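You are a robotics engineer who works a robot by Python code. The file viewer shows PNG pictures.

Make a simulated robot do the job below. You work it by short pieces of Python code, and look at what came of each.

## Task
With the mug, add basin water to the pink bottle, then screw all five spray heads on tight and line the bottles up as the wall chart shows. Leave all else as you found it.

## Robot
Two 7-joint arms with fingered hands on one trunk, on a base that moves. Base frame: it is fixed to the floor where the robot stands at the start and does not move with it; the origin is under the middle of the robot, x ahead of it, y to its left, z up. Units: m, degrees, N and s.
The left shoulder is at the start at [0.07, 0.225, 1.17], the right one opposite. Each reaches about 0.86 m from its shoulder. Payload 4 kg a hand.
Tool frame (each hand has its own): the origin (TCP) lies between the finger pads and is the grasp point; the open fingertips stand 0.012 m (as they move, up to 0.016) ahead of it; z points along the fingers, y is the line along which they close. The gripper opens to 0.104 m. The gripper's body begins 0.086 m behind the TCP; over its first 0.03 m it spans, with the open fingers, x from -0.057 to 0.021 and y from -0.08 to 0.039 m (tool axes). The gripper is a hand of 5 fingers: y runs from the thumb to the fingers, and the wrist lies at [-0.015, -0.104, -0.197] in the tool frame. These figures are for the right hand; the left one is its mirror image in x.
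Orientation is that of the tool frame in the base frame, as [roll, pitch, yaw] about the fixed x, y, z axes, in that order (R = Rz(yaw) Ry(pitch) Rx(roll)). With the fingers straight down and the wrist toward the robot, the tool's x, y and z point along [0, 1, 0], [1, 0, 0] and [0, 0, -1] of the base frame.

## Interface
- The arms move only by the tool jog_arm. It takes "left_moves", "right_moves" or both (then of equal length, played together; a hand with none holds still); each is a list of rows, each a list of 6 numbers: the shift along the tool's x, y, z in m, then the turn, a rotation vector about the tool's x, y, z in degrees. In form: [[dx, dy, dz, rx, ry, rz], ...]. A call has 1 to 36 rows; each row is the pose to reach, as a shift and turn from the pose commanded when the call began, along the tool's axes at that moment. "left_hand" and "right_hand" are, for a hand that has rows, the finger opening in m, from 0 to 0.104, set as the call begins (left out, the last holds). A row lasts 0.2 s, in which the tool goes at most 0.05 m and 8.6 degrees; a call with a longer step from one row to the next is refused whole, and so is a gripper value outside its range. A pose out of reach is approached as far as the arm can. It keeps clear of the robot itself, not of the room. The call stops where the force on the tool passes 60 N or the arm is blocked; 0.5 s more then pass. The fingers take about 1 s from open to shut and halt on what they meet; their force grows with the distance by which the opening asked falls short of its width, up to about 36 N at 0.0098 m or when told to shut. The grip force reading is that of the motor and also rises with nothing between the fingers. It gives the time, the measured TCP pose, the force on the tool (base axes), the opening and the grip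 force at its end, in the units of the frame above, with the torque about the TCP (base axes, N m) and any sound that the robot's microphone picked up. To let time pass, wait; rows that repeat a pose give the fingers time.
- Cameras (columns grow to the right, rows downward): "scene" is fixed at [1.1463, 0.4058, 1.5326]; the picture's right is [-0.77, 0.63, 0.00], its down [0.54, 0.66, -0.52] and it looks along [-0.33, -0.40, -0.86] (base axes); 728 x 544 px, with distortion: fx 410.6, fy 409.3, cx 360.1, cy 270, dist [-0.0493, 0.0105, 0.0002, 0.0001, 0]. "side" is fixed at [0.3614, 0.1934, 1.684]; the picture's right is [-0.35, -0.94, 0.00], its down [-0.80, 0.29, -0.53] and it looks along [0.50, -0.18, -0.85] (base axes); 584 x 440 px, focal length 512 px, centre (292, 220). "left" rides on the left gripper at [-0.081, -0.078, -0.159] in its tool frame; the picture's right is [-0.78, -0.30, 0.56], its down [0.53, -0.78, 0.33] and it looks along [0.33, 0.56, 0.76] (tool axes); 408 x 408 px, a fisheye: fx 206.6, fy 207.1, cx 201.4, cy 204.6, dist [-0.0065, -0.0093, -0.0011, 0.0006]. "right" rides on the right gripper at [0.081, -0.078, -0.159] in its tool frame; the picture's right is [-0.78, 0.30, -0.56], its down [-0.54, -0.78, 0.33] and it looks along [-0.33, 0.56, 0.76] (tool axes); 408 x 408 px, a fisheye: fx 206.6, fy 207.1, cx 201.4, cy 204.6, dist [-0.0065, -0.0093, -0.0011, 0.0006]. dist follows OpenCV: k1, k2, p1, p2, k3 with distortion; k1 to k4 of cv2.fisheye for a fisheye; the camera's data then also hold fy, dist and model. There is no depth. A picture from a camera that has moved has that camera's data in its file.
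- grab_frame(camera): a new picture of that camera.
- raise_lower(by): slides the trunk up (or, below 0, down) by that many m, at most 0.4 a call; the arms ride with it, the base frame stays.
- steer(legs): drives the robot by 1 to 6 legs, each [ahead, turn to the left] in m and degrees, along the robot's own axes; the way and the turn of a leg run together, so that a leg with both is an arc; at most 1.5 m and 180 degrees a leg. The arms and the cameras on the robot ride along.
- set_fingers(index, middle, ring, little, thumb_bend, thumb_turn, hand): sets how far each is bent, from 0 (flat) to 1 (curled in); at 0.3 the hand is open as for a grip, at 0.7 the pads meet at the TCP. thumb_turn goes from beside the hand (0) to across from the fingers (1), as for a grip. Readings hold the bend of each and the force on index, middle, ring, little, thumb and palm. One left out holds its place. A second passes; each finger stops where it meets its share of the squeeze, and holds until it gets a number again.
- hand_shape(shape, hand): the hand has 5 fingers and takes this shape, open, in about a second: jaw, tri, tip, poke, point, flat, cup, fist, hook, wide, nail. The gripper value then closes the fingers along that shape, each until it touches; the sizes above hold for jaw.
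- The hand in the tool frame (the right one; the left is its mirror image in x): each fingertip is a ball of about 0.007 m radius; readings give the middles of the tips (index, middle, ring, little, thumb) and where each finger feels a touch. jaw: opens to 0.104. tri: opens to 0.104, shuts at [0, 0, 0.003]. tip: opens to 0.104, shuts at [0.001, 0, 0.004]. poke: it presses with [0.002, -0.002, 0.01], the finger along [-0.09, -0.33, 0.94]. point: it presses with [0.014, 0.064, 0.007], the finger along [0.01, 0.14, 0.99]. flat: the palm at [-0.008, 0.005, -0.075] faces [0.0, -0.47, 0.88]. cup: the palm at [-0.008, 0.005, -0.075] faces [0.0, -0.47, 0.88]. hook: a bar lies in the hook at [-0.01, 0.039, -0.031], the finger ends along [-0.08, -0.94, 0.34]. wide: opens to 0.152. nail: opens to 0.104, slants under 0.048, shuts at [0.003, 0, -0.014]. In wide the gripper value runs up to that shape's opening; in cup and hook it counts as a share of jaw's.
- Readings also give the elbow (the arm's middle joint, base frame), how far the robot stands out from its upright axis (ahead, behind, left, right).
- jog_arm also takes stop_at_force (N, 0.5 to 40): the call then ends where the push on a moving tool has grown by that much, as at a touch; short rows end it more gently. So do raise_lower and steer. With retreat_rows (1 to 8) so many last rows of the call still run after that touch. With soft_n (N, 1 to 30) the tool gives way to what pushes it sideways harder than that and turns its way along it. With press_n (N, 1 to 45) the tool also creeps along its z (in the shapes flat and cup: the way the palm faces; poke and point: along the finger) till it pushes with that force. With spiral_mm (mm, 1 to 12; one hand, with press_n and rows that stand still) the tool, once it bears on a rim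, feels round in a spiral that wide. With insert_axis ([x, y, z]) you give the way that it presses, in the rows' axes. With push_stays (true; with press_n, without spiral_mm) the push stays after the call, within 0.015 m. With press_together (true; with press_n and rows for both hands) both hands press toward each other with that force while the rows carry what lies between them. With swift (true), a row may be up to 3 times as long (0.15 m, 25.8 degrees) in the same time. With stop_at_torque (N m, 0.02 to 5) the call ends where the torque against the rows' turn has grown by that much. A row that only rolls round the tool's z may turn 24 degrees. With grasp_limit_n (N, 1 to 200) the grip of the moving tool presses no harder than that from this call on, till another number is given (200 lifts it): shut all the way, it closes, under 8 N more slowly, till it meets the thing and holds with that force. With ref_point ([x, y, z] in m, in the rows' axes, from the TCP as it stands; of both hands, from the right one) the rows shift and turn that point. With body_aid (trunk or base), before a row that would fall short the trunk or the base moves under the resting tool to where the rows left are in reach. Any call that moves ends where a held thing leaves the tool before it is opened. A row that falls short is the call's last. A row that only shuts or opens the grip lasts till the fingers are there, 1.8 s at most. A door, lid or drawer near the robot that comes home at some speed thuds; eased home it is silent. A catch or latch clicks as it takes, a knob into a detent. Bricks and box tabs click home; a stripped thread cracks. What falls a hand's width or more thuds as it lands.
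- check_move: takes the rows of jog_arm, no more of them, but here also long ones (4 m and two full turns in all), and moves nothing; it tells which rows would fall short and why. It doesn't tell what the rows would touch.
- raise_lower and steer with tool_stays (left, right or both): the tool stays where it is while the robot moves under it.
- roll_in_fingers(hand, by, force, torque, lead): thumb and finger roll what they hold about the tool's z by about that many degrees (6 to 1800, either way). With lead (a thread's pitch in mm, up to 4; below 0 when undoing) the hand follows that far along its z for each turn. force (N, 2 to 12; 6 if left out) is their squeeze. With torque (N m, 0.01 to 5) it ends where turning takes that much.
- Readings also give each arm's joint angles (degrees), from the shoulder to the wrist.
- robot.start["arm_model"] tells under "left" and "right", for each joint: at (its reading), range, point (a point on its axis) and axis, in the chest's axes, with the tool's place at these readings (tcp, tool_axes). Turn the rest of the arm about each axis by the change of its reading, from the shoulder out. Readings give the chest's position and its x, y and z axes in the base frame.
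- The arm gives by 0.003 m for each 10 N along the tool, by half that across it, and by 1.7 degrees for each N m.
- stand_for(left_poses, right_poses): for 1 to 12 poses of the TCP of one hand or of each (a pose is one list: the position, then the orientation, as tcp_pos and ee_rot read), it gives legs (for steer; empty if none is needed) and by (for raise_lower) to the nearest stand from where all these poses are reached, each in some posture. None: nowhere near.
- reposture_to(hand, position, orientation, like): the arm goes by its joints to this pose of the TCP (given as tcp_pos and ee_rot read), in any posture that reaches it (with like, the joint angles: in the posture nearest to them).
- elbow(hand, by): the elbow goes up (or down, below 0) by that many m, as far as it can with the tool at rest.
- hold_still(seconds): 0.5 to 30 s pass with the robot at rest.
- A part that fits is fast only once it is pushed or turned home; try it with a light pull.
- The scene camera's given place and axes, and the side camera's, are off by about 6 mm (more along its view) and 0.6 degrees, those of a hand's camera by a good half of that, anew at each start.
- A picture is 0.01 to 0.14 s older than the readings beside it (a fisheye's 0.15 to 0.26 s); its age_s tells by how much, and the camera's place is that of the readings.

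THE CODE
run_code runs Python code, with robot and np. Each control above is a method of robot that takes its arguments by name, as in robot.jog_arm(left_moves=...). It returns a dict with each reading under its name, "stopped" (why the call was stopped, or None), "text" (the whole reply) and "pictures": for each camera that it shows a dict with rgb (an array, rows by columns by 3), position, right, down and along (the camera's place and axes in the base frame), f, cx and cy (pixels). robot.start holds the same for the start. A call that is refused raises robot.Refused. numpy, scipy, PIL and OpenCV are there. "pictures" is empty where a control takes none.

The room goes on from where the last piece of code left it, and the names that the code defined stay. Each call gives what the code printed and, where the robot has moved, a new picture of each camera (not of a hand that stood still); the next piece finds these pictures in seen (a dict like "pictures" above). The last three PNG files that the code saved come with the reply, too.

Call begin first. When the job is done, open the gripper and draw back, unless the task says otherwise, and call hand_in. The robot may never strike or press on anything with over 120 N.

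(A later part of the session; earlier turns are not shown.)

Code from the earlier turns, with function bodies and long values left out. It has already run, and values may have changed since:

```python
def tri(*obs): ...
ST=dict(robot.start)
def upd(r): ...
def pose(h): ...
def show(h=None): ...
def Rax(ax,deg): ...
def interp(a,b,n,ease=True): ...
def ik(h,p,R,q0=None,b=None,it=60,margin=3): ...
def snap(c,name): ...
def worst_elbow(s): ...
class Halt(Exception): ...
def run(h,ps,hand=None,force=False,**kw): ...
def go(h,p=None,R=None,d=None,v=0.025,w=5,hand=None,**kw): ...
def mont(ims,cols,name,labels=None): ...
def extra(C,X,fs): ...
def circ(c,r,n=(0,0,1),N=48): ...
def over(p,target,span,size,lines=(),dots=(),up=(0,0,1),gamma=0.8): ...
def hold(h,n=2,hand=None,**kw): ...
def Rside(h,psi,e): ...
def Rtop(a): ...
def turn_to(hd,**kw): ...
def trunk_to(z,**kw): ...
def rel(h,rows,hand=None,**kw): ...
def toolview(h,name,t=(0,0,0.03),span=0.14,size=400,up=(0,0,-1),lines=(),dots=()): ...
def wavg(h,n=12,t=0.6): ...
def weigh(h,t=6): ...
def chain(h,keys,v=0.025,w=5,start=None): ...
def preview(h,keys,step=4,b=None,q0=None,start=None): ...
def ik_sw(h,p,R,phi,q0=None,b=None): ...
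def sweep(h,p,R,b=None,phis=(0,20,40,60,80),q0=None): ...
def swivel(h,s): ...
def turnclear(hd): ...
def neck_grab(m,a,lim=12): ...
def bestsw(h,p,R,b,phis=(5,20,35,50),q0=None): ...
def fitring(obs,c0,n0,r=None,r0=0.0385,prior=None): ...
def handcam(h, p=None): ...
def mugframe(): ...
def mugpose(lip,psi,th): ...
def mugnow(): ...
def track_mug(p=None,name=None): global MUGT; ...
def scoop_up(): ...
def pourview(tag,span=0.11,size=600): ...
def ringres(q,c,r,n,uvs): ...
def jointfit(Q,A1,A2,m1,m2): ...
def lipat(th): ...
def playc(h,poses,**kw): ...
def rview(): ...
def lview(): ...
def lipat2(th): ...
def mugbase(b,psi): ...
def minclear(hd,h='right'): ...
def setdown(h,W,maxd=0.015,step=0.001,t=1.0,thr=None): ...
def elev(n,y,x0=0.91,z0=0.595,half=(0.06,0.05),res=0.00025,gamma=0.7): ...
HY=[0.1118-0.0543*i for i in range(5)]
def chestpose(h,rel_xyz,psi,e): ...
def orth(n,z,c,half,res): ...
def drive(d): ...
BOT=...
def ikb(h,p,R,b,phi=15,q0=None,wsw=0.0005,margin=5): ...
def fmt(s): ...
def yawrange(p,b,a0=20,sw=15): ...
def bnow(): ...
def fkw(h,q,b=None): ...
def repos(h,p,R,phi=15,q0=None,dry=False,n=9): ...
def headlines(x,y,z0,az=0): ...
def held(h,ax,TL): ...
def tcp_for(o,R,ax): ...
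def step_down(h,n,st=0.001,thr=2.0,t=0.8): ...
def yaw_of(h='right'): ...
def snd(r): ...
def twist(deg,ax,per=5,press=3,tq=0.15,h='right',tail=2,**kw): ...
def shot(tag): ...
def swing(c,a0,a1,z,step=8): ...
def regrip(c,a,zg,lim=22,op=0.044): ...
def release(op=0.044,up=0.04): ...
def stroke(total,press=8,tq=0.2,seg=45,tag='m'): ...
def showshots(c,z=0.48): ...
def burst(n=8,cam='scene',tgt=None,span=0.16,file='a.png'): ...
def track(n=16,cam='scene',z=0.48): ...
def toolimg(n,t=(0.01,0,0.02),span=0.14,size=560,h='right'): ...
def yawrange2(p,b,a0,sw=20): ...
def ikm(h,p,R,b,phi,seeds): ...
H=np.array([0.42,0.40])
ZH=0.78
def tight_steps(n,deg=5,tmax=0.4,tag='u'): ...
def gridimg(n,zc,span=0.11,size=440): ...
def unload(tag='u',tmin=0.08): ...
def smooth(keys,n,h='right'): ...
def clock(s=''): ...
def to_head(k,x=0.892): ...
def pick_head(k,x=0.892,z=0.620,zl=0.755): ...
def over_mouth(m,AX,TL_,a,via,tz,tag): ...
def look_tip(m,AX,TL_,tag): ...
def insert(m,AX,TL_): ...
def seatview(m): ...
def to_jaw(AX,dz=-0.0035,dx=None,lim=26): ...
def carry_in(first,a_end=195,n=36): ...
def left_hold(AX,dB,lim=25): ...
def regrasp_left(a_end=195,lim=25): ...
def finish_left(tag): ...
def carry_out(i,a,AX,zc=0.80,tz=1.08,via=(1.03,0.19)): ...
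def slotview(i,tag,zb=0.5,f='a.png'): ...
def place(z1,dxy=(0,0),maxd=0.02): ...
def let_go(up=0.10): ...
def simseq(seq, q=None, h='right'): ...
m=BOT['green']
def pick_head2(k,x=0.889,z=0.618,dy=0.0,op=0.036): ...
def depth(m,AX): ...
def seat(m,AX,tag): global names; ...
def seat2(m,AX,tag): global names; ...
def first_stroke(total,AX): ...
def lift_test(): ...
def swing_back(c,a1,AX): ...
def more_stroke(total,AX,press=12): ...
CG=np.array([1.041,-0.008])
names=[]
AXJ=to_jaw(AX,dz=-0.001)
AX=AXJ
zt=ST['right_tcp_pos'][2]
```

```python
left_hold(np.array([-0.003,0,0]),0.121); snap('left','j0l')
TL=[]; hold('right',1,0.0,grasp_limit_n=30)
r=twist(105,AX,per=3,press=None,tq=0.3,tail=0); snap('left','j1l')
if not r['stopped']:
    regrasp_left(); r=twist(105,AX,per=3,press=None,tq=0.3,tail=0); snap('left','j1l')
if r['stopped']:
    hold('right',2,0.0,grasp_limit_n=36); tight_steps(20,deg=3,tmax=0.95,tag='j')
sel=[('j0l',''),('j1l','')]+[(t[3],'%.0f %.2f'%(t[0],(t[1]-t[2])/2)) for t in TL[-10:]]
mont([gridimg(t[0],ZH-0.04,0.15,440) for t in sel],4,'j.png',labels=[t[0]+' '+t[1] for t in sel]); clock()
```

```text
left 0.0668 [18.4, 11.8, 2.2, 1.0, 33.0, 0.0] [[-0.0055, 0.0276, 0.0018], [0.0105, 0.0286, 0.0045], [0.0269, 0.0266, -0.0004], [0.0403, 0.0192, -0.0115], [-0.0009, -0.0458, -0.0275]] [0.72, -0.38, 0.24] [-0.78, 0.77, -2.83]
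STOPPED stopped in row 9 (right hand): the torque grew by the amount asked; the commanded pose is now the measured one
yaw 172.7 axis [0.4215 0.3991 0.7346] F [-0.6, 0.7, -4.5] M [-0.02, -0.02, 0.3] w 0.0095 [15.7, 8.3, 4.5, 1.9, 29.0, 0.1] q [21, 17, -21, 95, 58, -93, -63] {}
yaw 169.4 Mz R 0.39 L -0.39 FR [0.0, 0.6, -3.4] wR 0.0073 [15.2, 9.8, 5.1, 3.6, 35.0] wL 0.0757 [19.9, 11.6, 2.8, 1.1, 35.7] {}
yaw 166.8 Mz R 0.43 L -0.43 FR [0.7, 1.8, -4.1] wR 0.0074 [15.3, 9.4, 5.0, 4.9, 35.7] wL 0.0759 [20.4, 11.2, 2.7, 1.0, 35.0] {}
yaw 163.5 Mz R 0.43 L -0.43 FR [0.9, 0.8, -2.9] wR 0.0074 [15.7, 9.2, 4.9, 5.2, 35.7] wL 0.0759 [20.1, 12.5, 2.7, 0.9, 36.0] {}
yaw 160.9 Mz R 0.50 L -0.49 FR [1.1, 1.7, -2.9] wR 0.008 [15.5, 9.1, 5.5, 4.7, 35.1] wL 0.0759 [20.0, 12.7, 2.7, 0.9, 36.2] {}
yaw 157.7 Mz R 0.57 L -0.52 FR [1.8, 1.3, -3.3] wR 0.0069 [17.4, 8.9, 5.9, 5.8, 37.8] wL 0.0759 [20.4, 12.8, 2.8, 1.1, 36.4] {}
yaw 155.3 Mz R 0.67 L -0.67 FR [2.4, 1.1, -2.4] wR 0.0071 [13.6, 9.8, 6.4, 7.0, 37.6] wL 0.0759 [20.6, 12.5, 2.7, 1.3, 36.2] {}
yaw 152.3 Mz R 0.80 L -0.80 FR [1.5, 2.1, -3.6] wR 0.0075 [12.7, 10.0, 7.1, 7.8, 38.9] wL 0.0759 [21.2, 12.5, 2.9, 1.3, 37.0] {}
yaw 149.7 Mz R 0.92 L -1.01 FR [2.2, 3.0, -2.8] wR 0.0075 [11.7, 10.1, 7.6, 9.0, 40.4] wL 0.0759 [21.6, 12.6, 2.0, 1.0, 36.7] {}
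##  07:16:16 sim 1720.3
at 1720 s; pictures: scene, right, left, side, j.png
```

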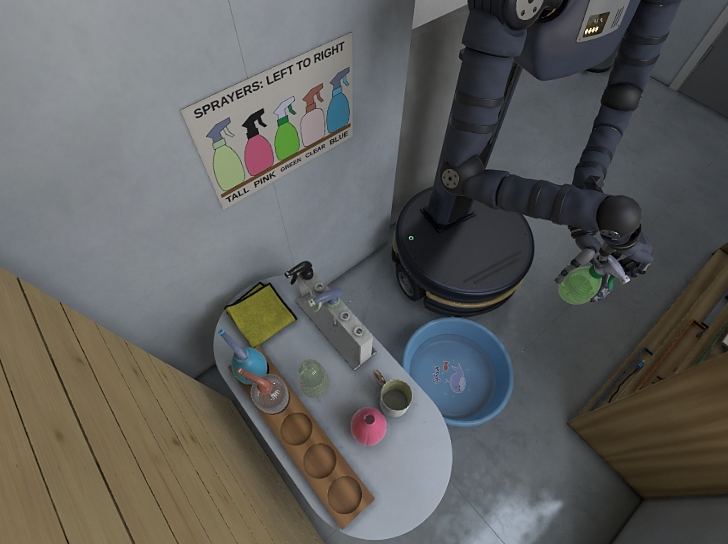

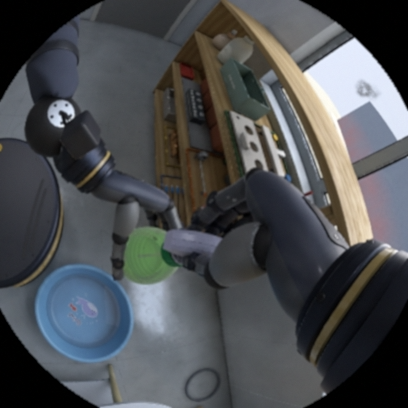

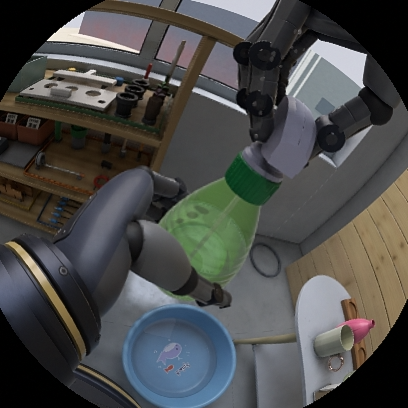

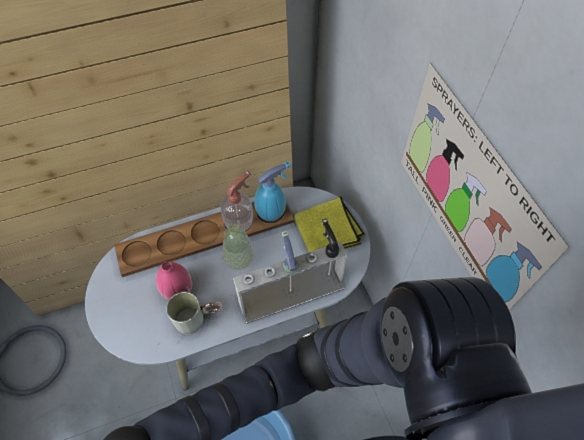

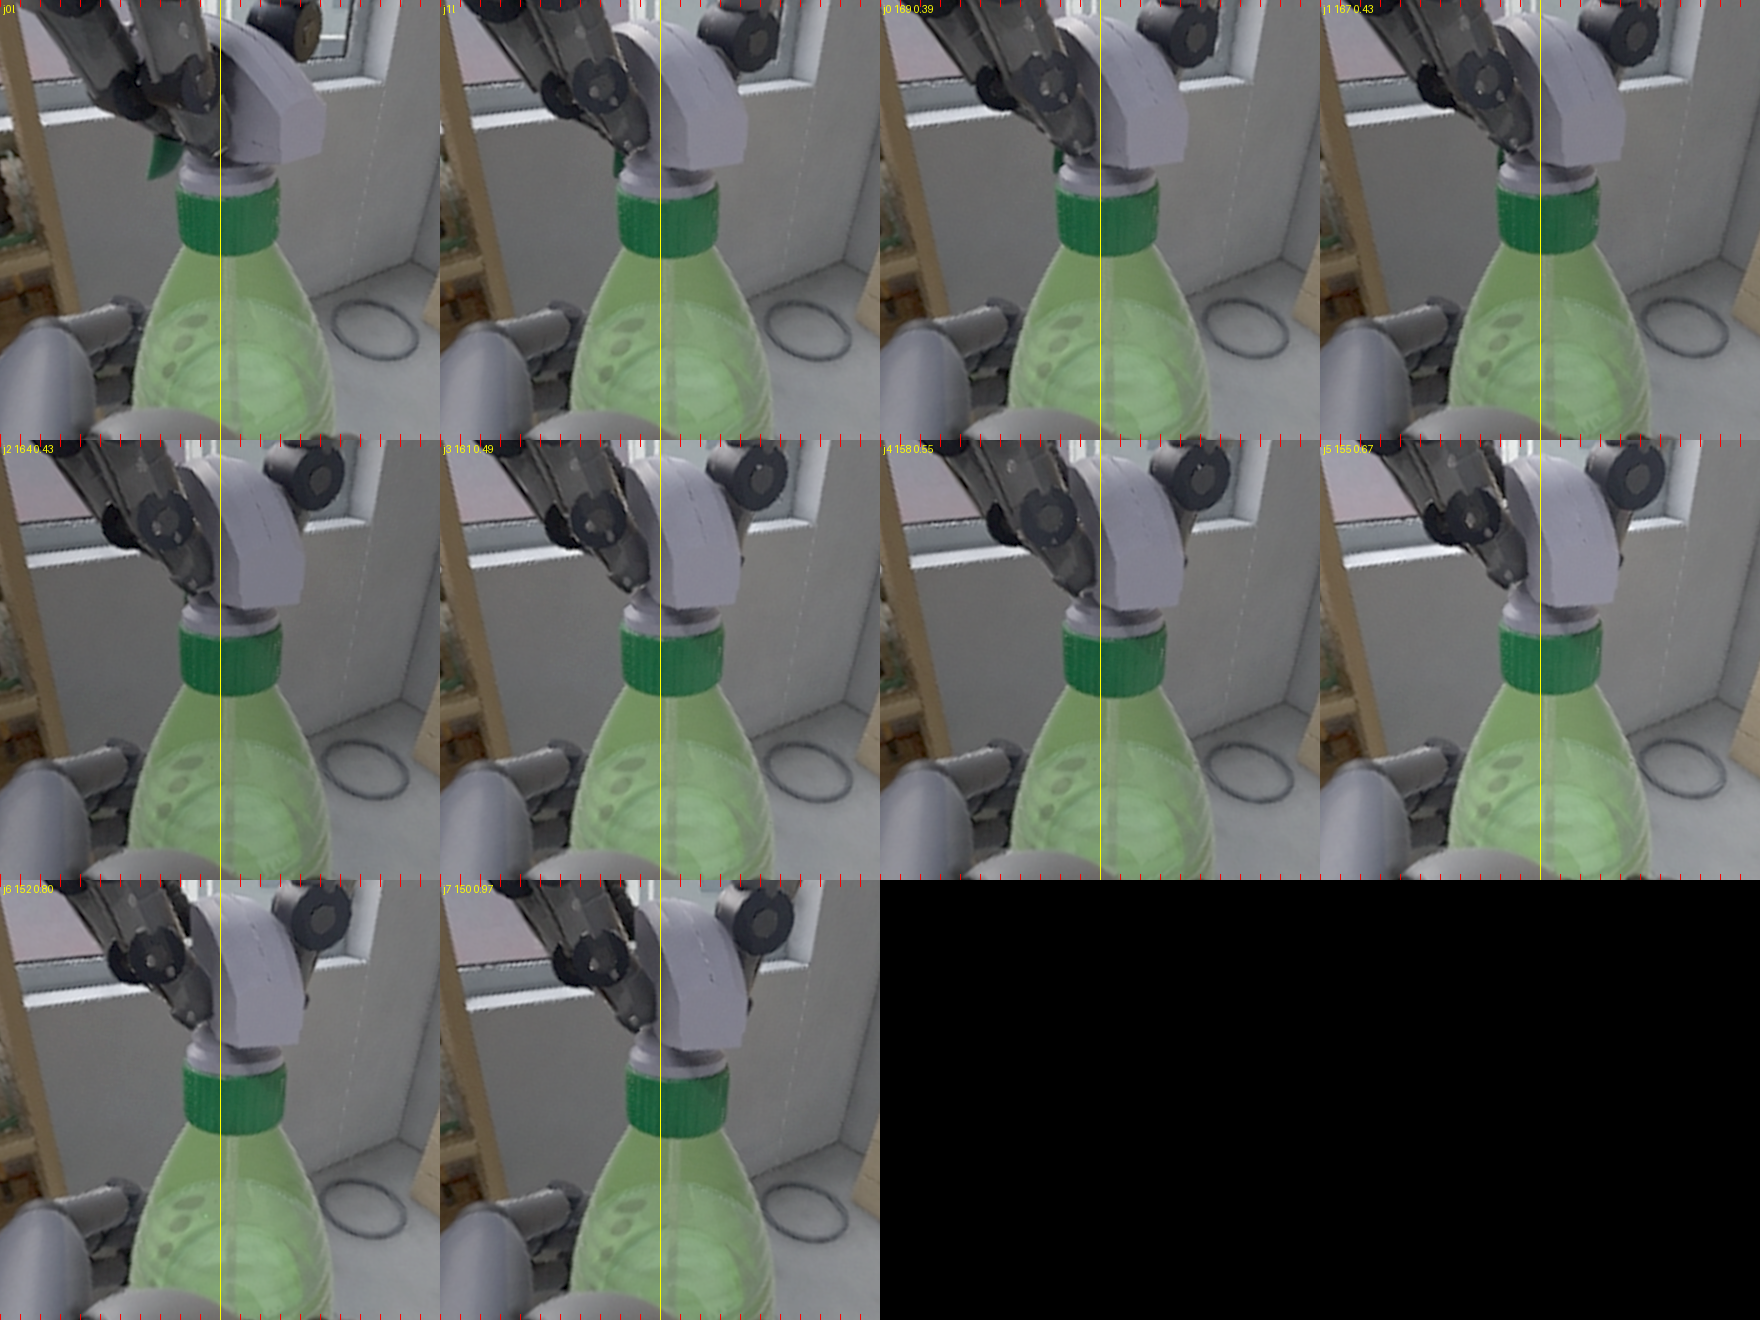

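```python
finish_left('j')
tg,R=carry_out(2,22,AX,zc=0.79,tz=1.08,via=(1.04,0.22))
r=upd(robot.raise_lower(by=-0.175)); print(weigh('right',0.5)); show('right')
slotview(2,'k1',0.49,'k1.png'); clock()
```

```text
yaw 162.0 axis [0.4227 0.3997 0.7355] F [0.2, 3.7, -3.3] M [-0.17, -0.05, 0.52] w 0.0075 [17.2, 7.5, 4.3, 4.8, 33.6, 0.0] q [17, 17, -20, 100, 53, -89, -54] {}
yaw 164.0 Mz R 0.45 L -0.46 FR [1.4, 2.7, -3.0] wR 0.0074 [17.8, 7.4, 3.7, 3.9, 32.8] wL 0.0759 [19.9, 12.4, 2.7, 0.9, 36.9] {}
yaw 168.9 Mz R 0.32 L -0.36 FR [1.1, 2.5, -2.6] wR 0.0078 [18.7, 8.4, 3.0, 2.6, 32.3] wL 0.0759 [19.7, 12.5, 2.7, 1.0, 36.5] {}
yaw 173.5 Mz R 0.23 L -0.18 FR [0.5, 1.9, -2.0] wR 0.0076 [19.4, 9.5, 2.8, 1.3, 31.4] wL 0.076 [19.1, 13.0, 2.9, 1.0, 36.7] {}
yaw 175.9 Mz R 0.09 L -0.01 FR [0.5, 2.8, -3.1] wR 0.0084 [19.7, 10.4, 2.9, 0.7, 31.8] wL 0.076 [18.7, 12.8, 2.6, 1.0, 36.2] {}
hangs [ 0.12  0.08 -3.54] [14.4, 6.8, 3.9, 0.5, 26.6, 0.0]
[-0.09  0.01 -3.43]
right pos [1.1445, 0.1685, 0.6152] rot [-180.0, -0.2, 112.3] F [-0.3, 0.2, -3.6] M [-0.05, -0.04, 0.01] w 0.0089 gf 27.5 
   q [21.2, 56.6, 43.8, 48.2, 20.8, -67.7, -2.8] elbow [0.7623, 0.0183, 0.7523] ff [15.3, 6.2, 2.9, 0.0, 24.8, 0.0]
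t 1750.2 base [0.2389, -0.033, 79.8] chest [0.2386, -0.0352, 0.9062] out [0.493, 0.27, 0.401, 0.915] stopped None
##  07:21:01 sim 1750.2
at 1750 s; pictures: scene, right, left, side, k1.png
```

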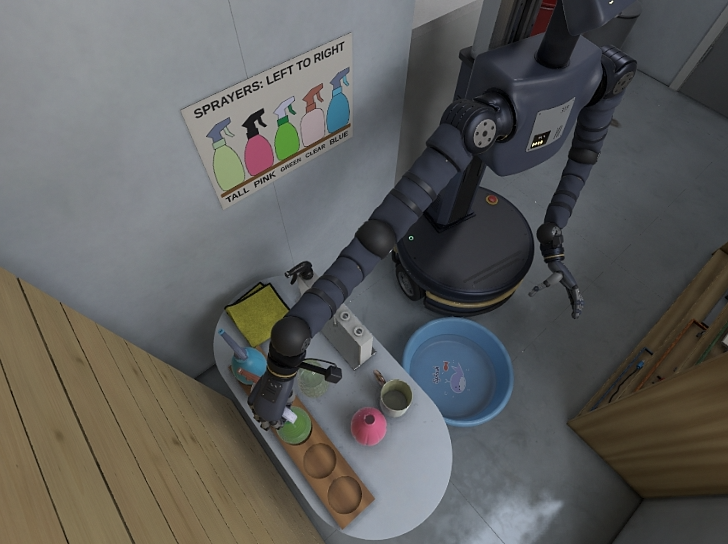

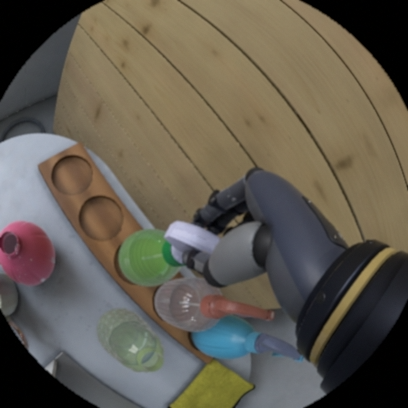

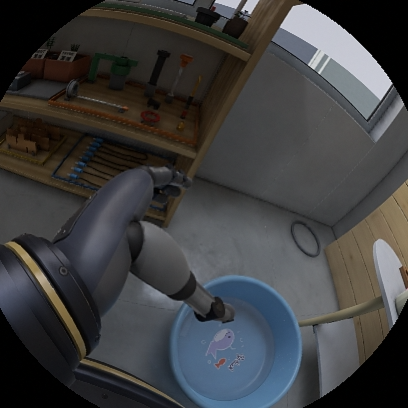

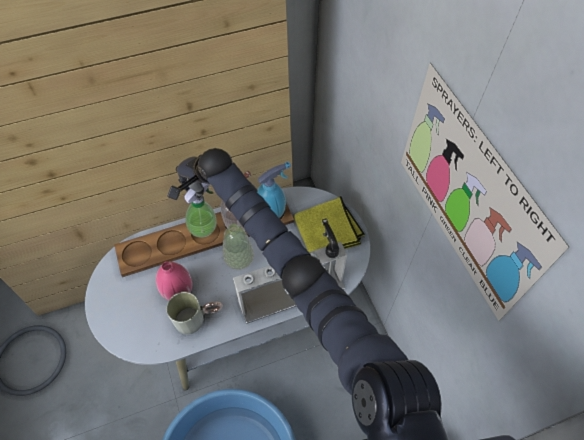

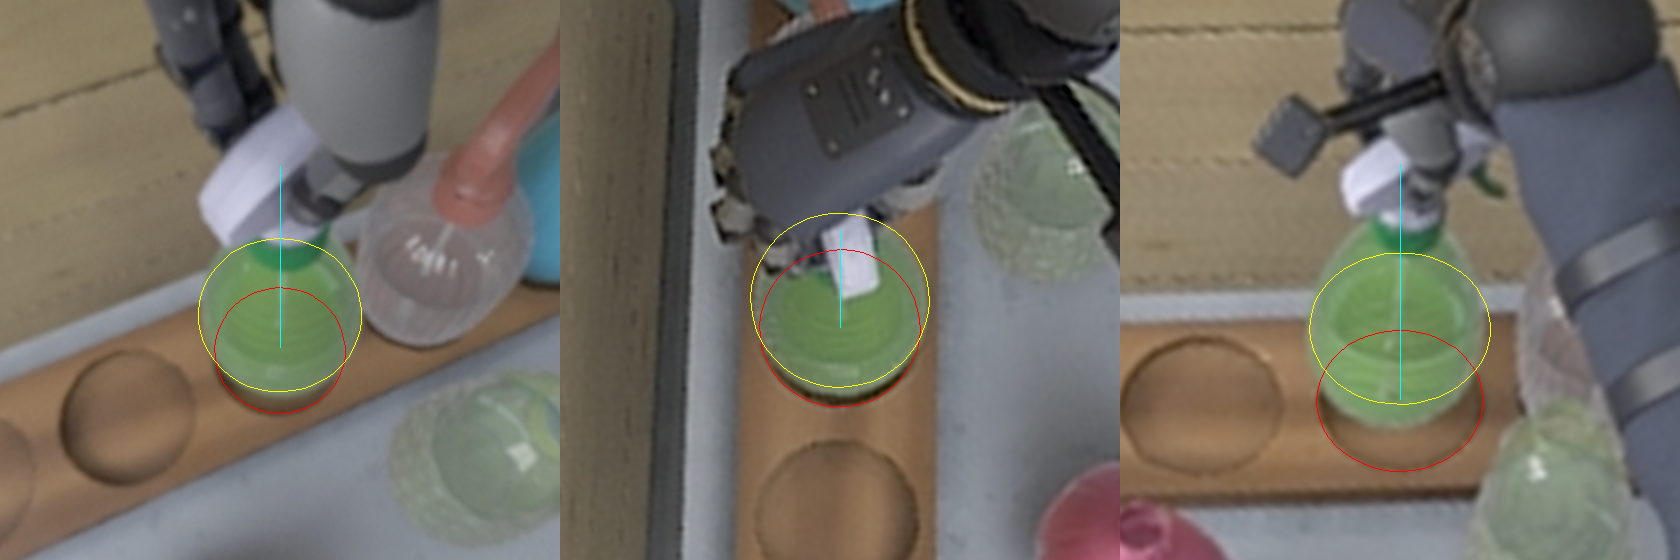

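```python
p,R=pose('right'); go('right',[p[0],p[1],0.600],Rax('x',-1.5)@R,v=0.005,w=1)
setdown('right',3.5,maxd=0.02,step=0.0015,thr=-0.8,t=0.5); print(weigh('right',0.6),ST['right_tcp_pos'])
slotview(2,'k2',0.47,'k2.png'); clock()
```

```text
down after 11 [-0.05 -0.06 -0.21] [1.1435, 0.167, 0.5861]
[0.16 0.36 0.1 ] [1.1435, 0.1669, 0.5861]
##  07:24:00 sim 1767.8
at 1768 s; pictures: scene, right, side, k2.png
```

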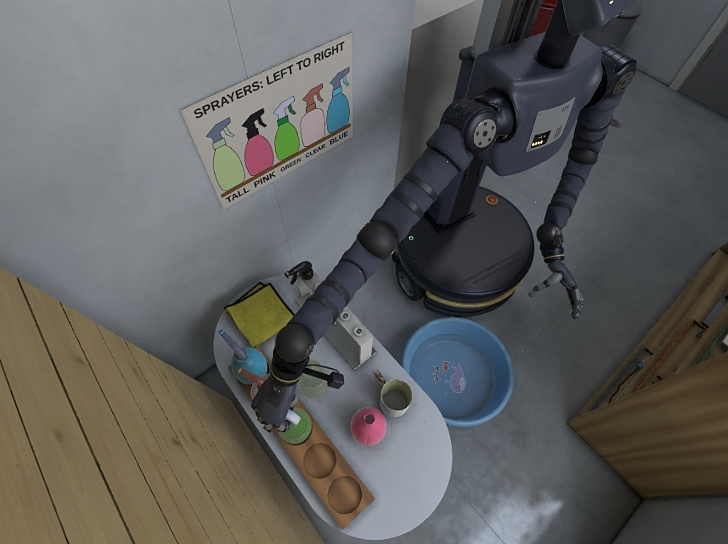

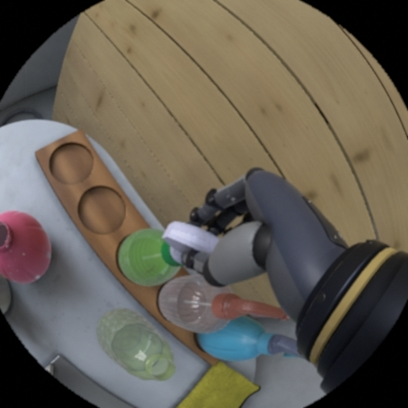

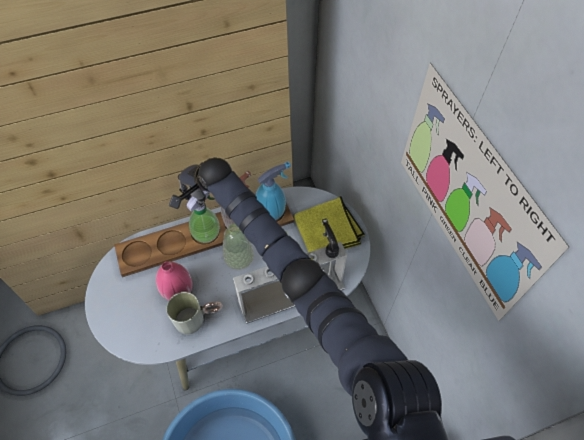

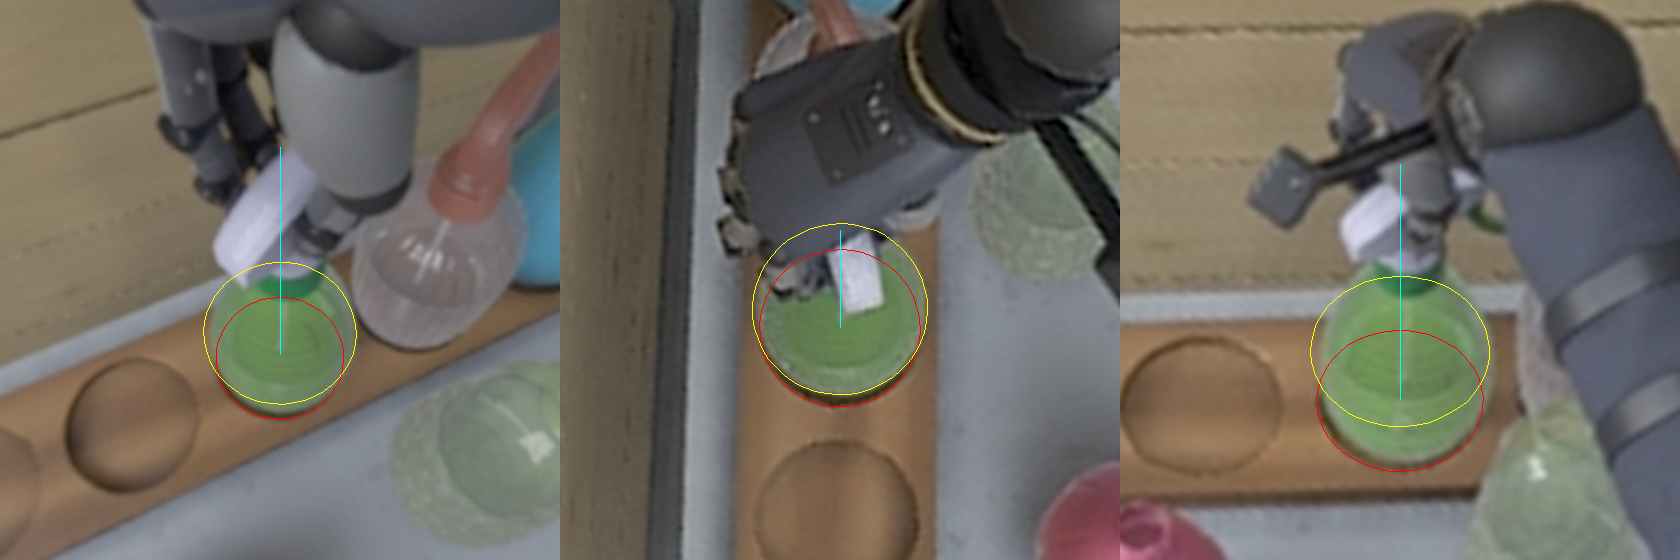

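```python
let_go(); slotview(2,'k3',0.47,'k3.png')
trunk_to(1.26); upd(robot.hand_shape(shape='tri',hand='right')); hold('right',1,0.034)
y=HY[4]; s=repos('right',[0.892,y,0.73],Rtop(90),12,q0=[-16,24,95,62,50,-95,-105],dry=True,n=6)
m=BOT['pink']
b=bnow(); q=s['q']; a=(np.array([0.892,y,0.73]),Rtop(90)); tz=1.26
def simseq2(seq,q,a,tz,h='right'):
    b=bnow()
    for p,R,z in seq:
        for k,(pp,RR) in enumerate(interp(a,(np.array(p,float),R),8,ease=False)):
            s=ik(h,pp,RR,q,(b[0],b[1],b[2],tz+(z-tz)*(k+1)/8)); q=s['q']
        print(np.round(p,3),z,'err %.4f'%s['err'],np.round(q).astype(int).tolist(),'el',np.round(s['elbow'],2),'wr',np.round(s['wrist'],2),'worst %.2f'%worst_elbow(s)); a=(np.array(p,float),R); tz=z
    return q
simseq2([([0.892,y,0.655],Rtop(90),1.185),([0.892,y,0.62],Rtop(90),1.185),([0.892,y,0.68],Rtop(90),1.185),([0.892,y,0.83],Rtop(90),1.335),([0.94,0.15,0.83],Rtop(90),1.335),([0.94,0.15,0.77],Rtop(90),1.17),([0.98,0.24,0.77],Rtop(95),1.17),([0.98,0.24,0.77],Rtop(95),1.10),([m[0],m[1],0.75],Rtop(100),1.10),([m[0],m[1],0.6],Rtop(100),0.95),([m[0],m[1],0.6],Rtop(15),0.95),([m[0],m[1],0.6],Rtop(-65),0.95)],q,a,tz); clock()
```

```text
free [-0.32 -0.02 -0.1 ]
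err 0.0000 q [-14, 26, 99, 56, 45, -96, -109] sw 12 el [0.62, -0.11, 0.98] wall 0.21 min z 0.730 elbow wall 0.21
[1.144 0.166 0.939] [-0.   -0.02 -1.  ] [0.76  0.02  1.099] [1.053 0.116 1.137]
[1.091 0.136 0.871] [-0.11 -0.1  -0.99] [0.74  0.007 1.065] [1.041 0.08  1.082]
[1.039 0.092 0.816] [-0.17 -0.14 -0.98] [ 0.715 -0.013  1.034] [1.023 0.028 1.029]
[0.988 0.036 0.772] [-0.17 -0.13 -0.98] [ 0.686 -0.04   1.009] [ 0.996 -0.04   0.983]
[ 0.94  -0.03   0.743] [-0.11 -0.08 -0.99] [ 0.654 -0.071  0.99 ] [ 0.958 -0.12   0.947]
[ 0.892 -0.105  0.73 ] [-0. -0. -1.] [ 0.619 -0.106  0.979] [ 0.907 -0.21   0.927]
[ 0.892 -0.105  0.655] 1.185 err 0.0000 [-14, 26, 99, 56, 45, -96, -109] el [ 0.62 -0.11  0.91] wr [ 0.91 -0.21  0.85] worst 0.08
[ 0.892 -0.105  0.62 ] 1.185 err 0.0001 [-14, 28, 98, 46, 44, -90, -114] el [ 0.63 -0.11  0.91] wr [ 0.91 -0.21  0.82] worst 0.11
[ 0.892 -0.105  0.68 ] 1.185 err 0.0001 [-14, 25, 99, 62, 45, -100, -106] el [ 0.62 -0.11  0.9 ] wr [ 0.91 -0.21  0.88] worst 0.07
[ 0.892 -0.105  0.83 ] 1.335 err 0.0001 [-14, 25, 99, 62, 45, -100, -106] el [ 0.62 -0.11  1.05] wr [ 0.91 -0.21  1.03] worst 0.07
[0.94 0.15 0.83] 1.335 err 0.0000 [12, 27, 75, 60, 32, -87, -89] el [0.65 0.03 1.06] wr [0.95 0.05 1.03] worst 0.20
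[0.94 0.15 0.77] 1.17 err 0.0000 [14, 28, 74, 77, 32, -102, -78] el [0.65 0.03 0.9 ] wr [0.96 0.05 0.97] worst 0.16
[0.98 0.24 0.77] 1.17 err 0.0000 [26, 37, 62, 54, 29, -92, -81] el [0.7  0.08 0.95] wr [1.   0.14 0.97] worst 0.26
[0.98 0.24 0.77] 1.1 err 0.0001 [29, 38, 60, 63, 28, -102, -75] el [0.71 0.08 0.89] wr [1.   0.14 0.97] worst 0.24
[1.003 0.287 0.75 ] 1.1 err 0.0000 [40, 45, 51, 39, 27, -91, -82] el [0.74 0.1  0.94] wr [1.04 0.19 0.95] worst 0.33
[1.003 0.287 0.6  ] 0.95 err 0.0000 [40, 45, 51, 39, 27, -91, -82] el [0.74 0.1  0.79] wr [1.04 0.19 0.8 ] worst 0.33
[1.003 0.287 0.6  ] 0.95 err 0.0000 [36, 18, 57, 77, -23, -73, 0] el [0.62 0.16 0.71] wr [0.91 0.25 0.8 ] worst 0.28
[1.003 0.287 0.6  ] 0.95 err 0.0000 [61, 28, 55, 30, -73, -92, 94] el [0.68 0.21 0.82] wr [0.95 0.38 0.8 ] worst 0.46
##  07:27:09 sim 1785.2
at 1785 s; pictures: scene, right, left, side, k3.png
```

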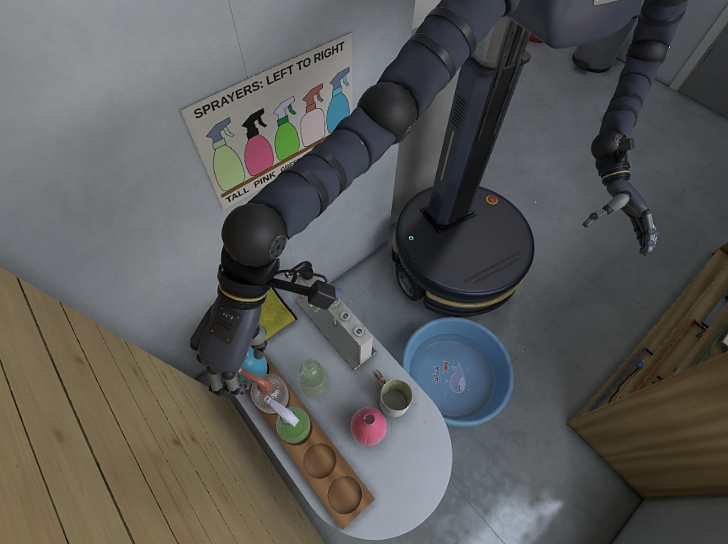

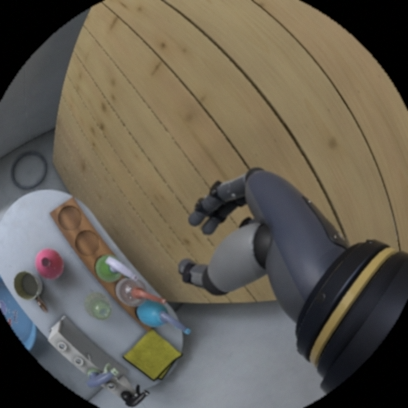

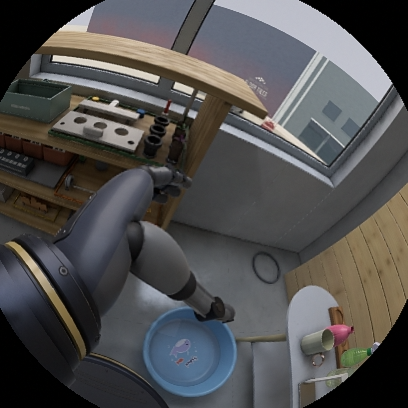

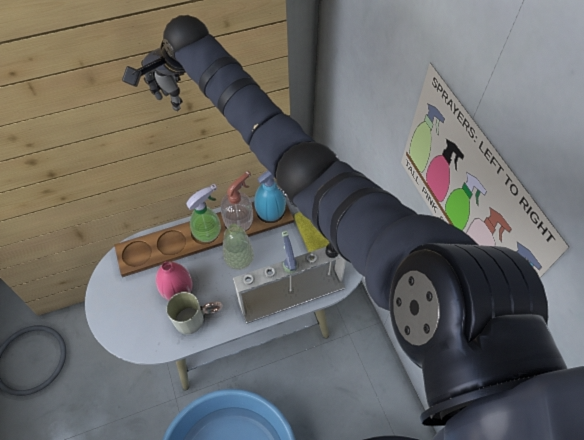

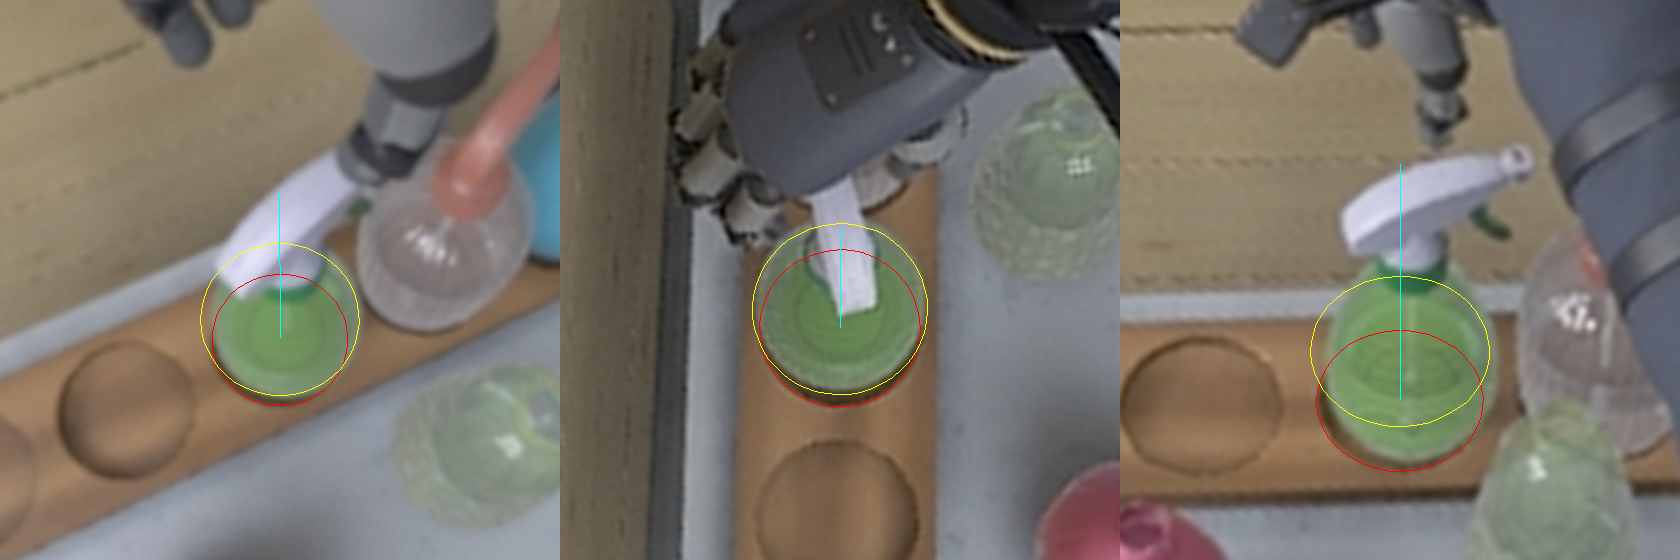

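```python
repos('right',[0.892,y,0.73],Rtop(90),12,q0=[-16,24,95,62,50,-95,-105])
upd(robot.raise_lower(by=-0.075)); show('right')
snap('right','l0'); snap('side','l0d'); snap('scene','l0s')
L=headlines(0.889,y,0.569)
mont([over(n,[0.9,y,0.60],0.16,560,L,gamma=0.6)['img'] for n in('l0','l0d','l0s')],3,'l0.png'); clock()
```

```text
err 0.0000 q [-14, 26, 99, 56, 45, -96, -109] sw 12 el [0.62, -0.11, 0.98] wall 0.21 min z 0.730 elbow wall 0.21
right pos [0.8909, -0.1064, 0.6554] rot [-179.8, -0.1, -179.9] F [-0.5, 0.4, 0.7] M [-0.05, 0.04, 0.0] w 0.0334 gf 0.0 
   q [-15.2, 26.0, 97.0, 55.7, 46.9, -95.4, -108.5] elbow [0.6184, -0.111, 0.9119] ff [0.0, 0.0, 0.0, 0.0, 0.1, 0.0]
t 1792.9 base [0.2389, -0.033, 79.8] chest [0.2387, -0.035, 1.1866] out [0.493, 0.27, 0.401, 0.736] stopped None
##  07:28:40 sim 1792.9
at 1793 s; pictures: scene, right, left, side, l0.png
```

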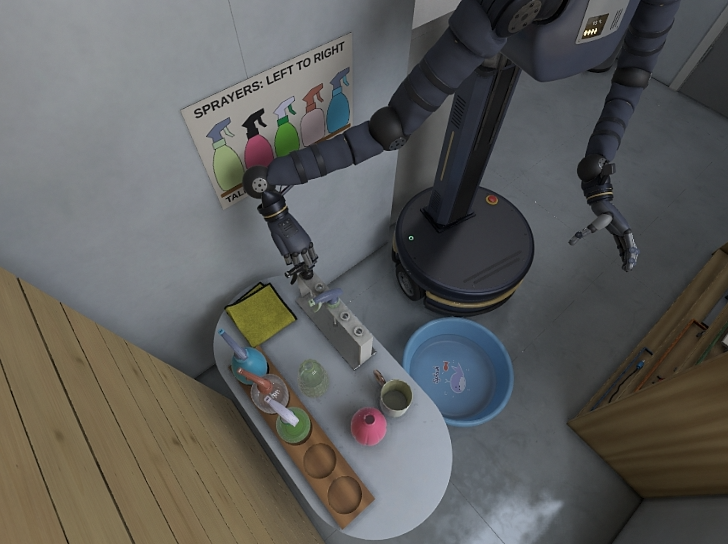

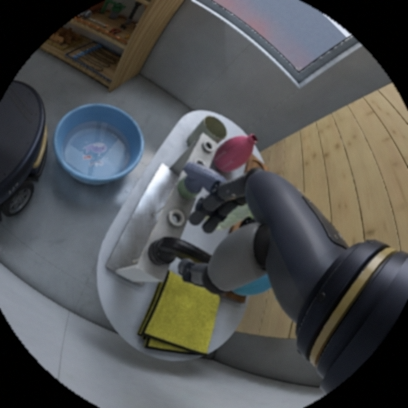

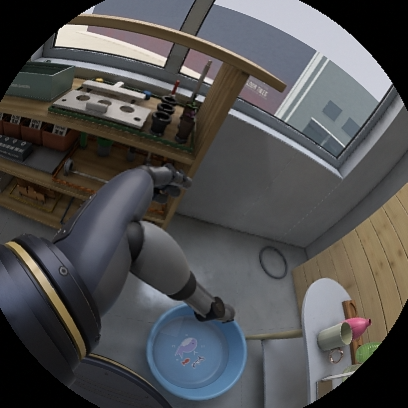

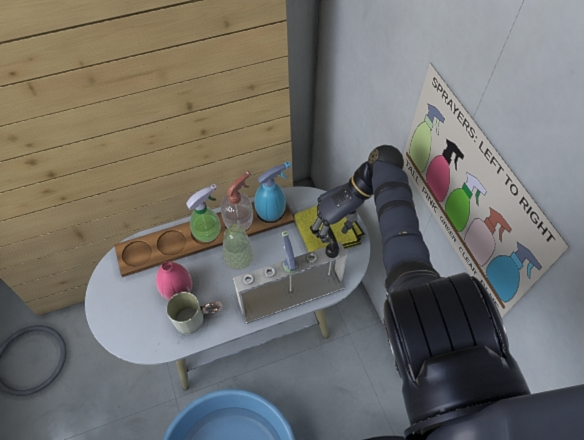

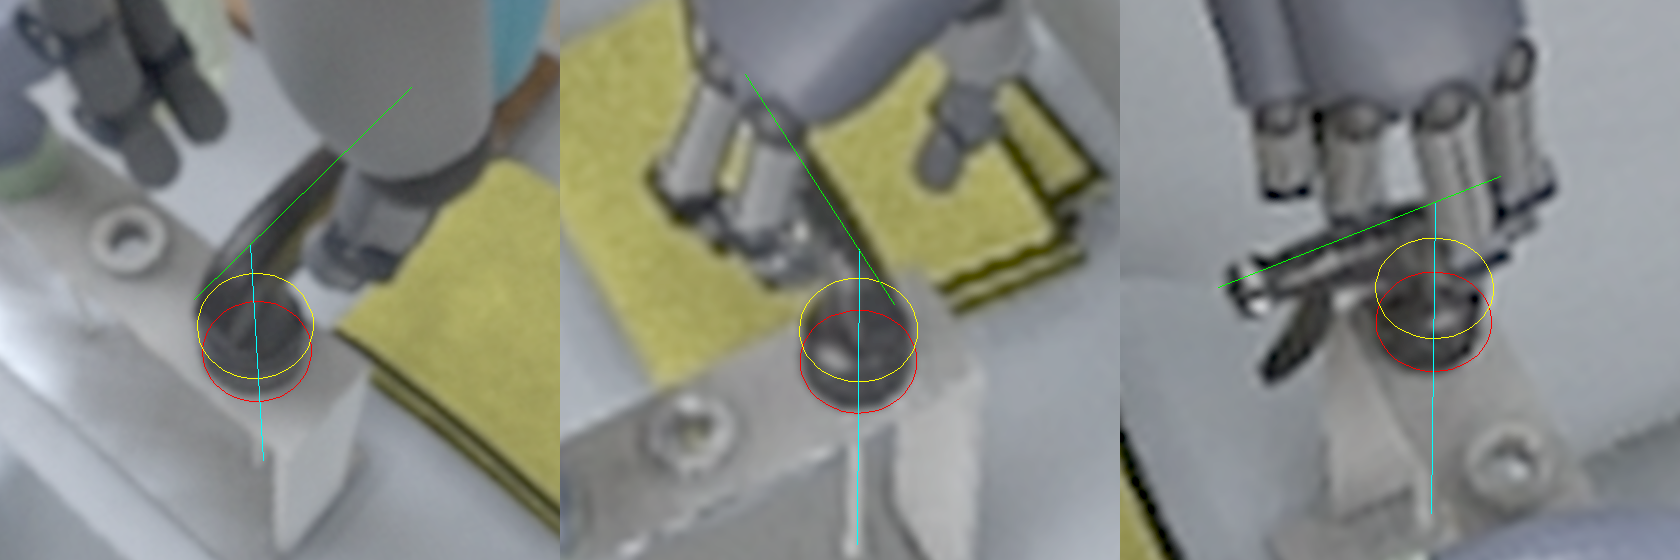

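```python
def pick_head3(k,x,z,dy=0.0,op=0.034,lift=0.03):
    r=go('right',[x,HY[k]+dy,z],Rtop(90),v=0.005,hand=op,stop_at_force=2.5)
    if r['stopped']: show('right'); raise Halt('touch')
    hold('right',4,0.0,grasp_limit_n=4); r=hold('right',2,0.0,grasp_limit_n=12)
    p0,R0=pose('right'); print('grip',p0,ST['right_gripper_width'],ST['right_finger forces'],r.get('right_touch'))
    if not 0.004<ST['right_gripper_width']<0.024: raise Halt('width')
    tc=r['right_touch']; ax=R0.T@(np.array([0.889,HY[k],0.572])-p0); ax[1]=(tc[4][1]+(tc[0][1]+tc[1][1])/2)/2
    n=int(lift/0.005); r=rel('right',[[0,0,-lift*(i+1)/n,0,0,0] for i in range(n)],stop_at_force=2.5)
    if r['stopped']: show('right'); raise Halt('caught')
    print('AX',ax); return ax
AX=pick_head3(4,0.892,0.620,dy=0.001)
r=upd(robot.raise_lower(by=0.115,stop_at_force=2.5))
if r['stopped']: raise Halt(r['stopped'])
upd(robot.raise_lower(by=0.065)); z=ST['right_tcp_pos'][2]; print(z,ST['chest position'])
run('right',smooth([([0.90,0.0,z],Rtop(90)),([0.94,0.17,z],Rtop(90))],16))
upd(robot.raise_lower(by=-0.05)); trunk_to(1.20,tool_stays='right')
go('right',[0.98,0.25,0.77],Rtop(95),v=0.02); trunk_to(1.11,tool_stays='right')
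m=BOT['pink']; R=Rtop(100); go('right',tcp_for(m+[0,0,0.127+0.018],R,AX),R,v=0.012); show('right')
look_tip(m,AX,0.127,'m1'); clock()
```

```text
grip [ 0.8927 -0.1036  0.62  ] 0.0069 [6.9, 4.7, 0.0, 0.0, 11.4, 0.0] [[0.008, 0.0057, 0.0051], [-0.0091, 0.0062, 0.0038], None, None, [0.0008, -0.0085, 0.0047]]
AX [ 0.0039 -0.0013  0.048 ]
0.8288 [0.2387, -0.0355, 1.3665]
right pos [1.006, 0.2906, 0.7494] rot [179.9, -0.2, -170.0] F [0.5, 0.8, 0.2] M [-0.01, 0.01, -0.01] w 0.0063 gf 11.9 
   q [41.2, 46.1, 50.1, 34.0, 27.7, -88.1, -83.7] elbow [0.7402, 0.1029, 0.9554] ff [7.1, 4.5, 0.0, 0.1, 11.6, 0.1]
t 1824.5 base [0.2389, -0.033, 79.8] chest [0.2389, -0.0347, 1.1108] out [0.51, 0.27, 0.4, 0.806] stopped None
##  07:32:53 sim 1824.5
at 1825 s; pictures: scene, right, left, side, a.png
```

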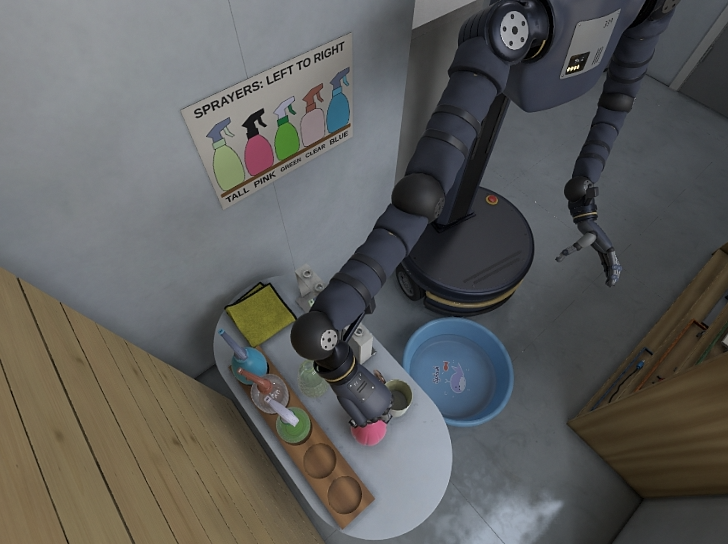

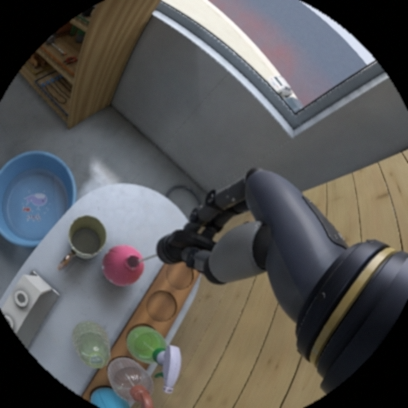

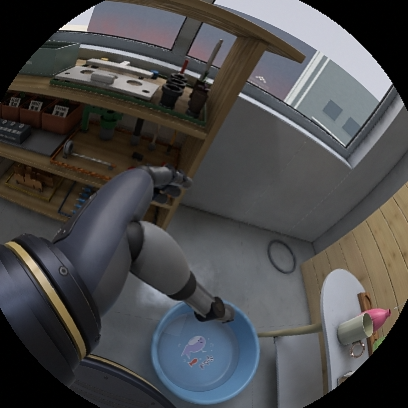

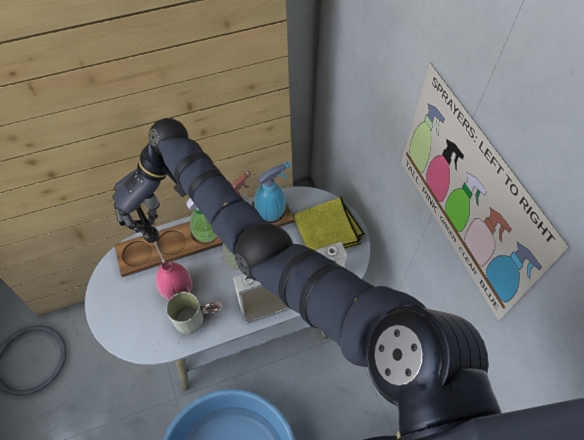

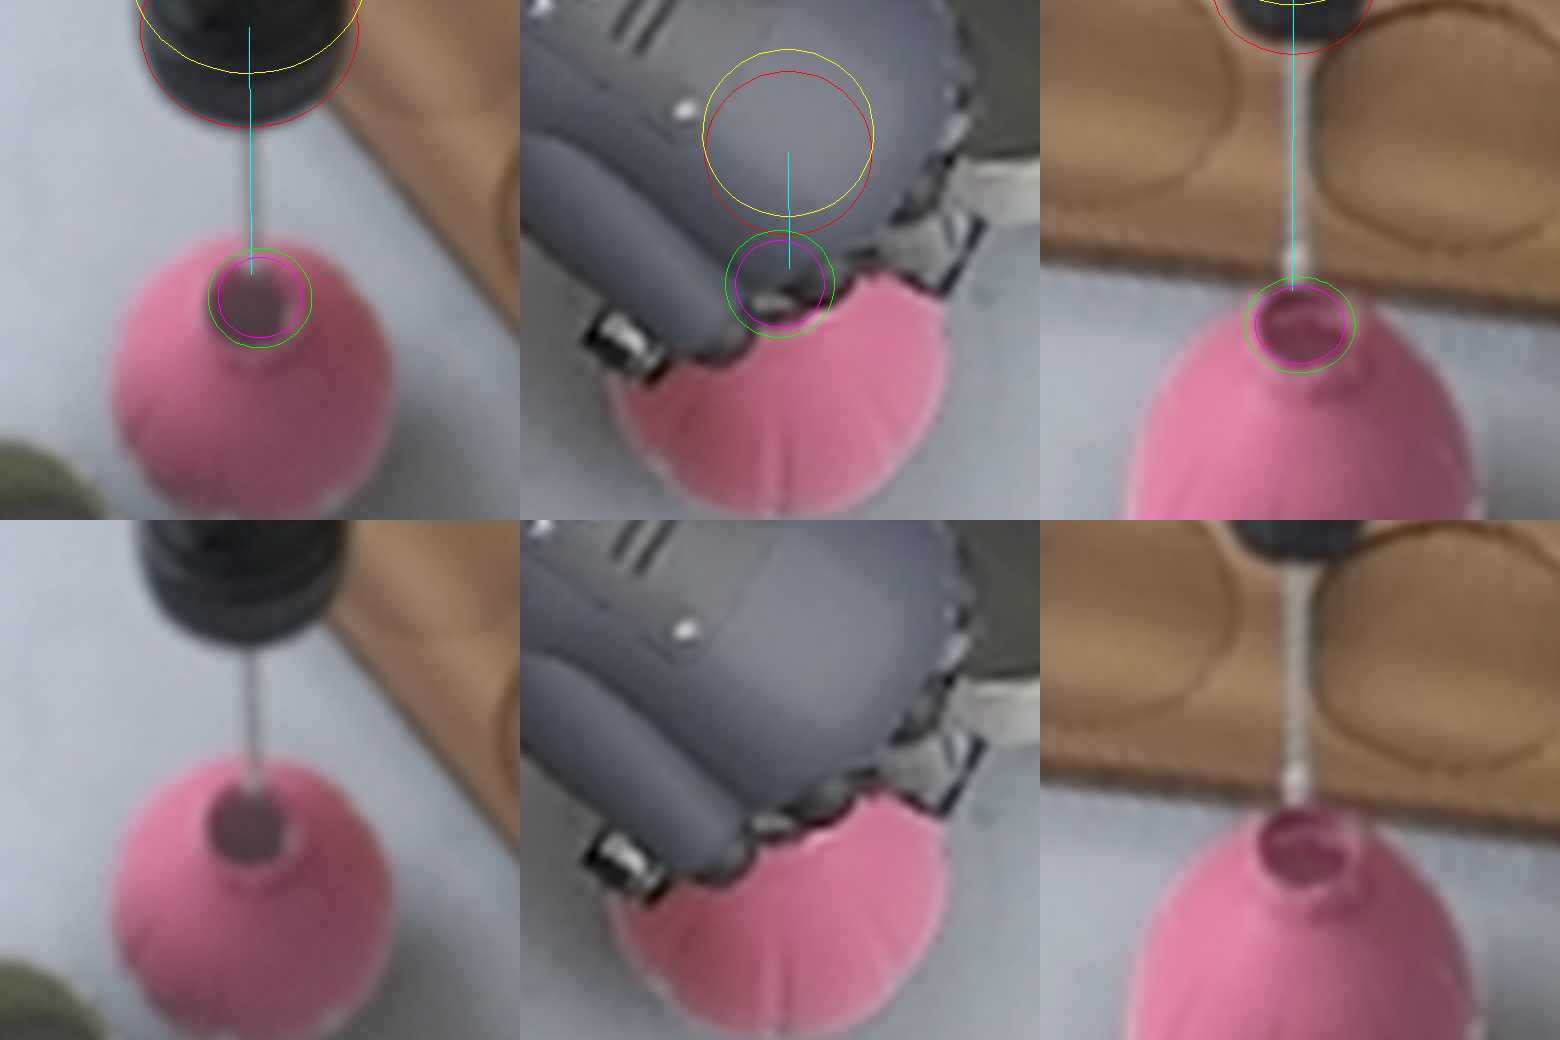

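```python
qa=over('m1',m+[0,0,0.03],0.12,520); qb=over('m1d',m+[0,0,0.03],0.12,520)
tip=tri((qa,(255,264)),(qb,(256,260))); mo=tri((qa,(248,303)),(qb,(263,325))); print(tip,mo,tip[0]-mo[0])
upd(robot.raise_lower(by=-0.014,stop_at_force=2)); look_tip(m,AX,0.123,'m2')
```

```text
(array([1.0018, 0.2875, 0.5876]), [0.0007, 0.0007]) (array([0.9986, 0.286 , 0.5643]), [0.0, 0.0]) [0.0032 0.0015 0.0234]
at 1830 s; pictures: scene, right, left, side, a.png
```

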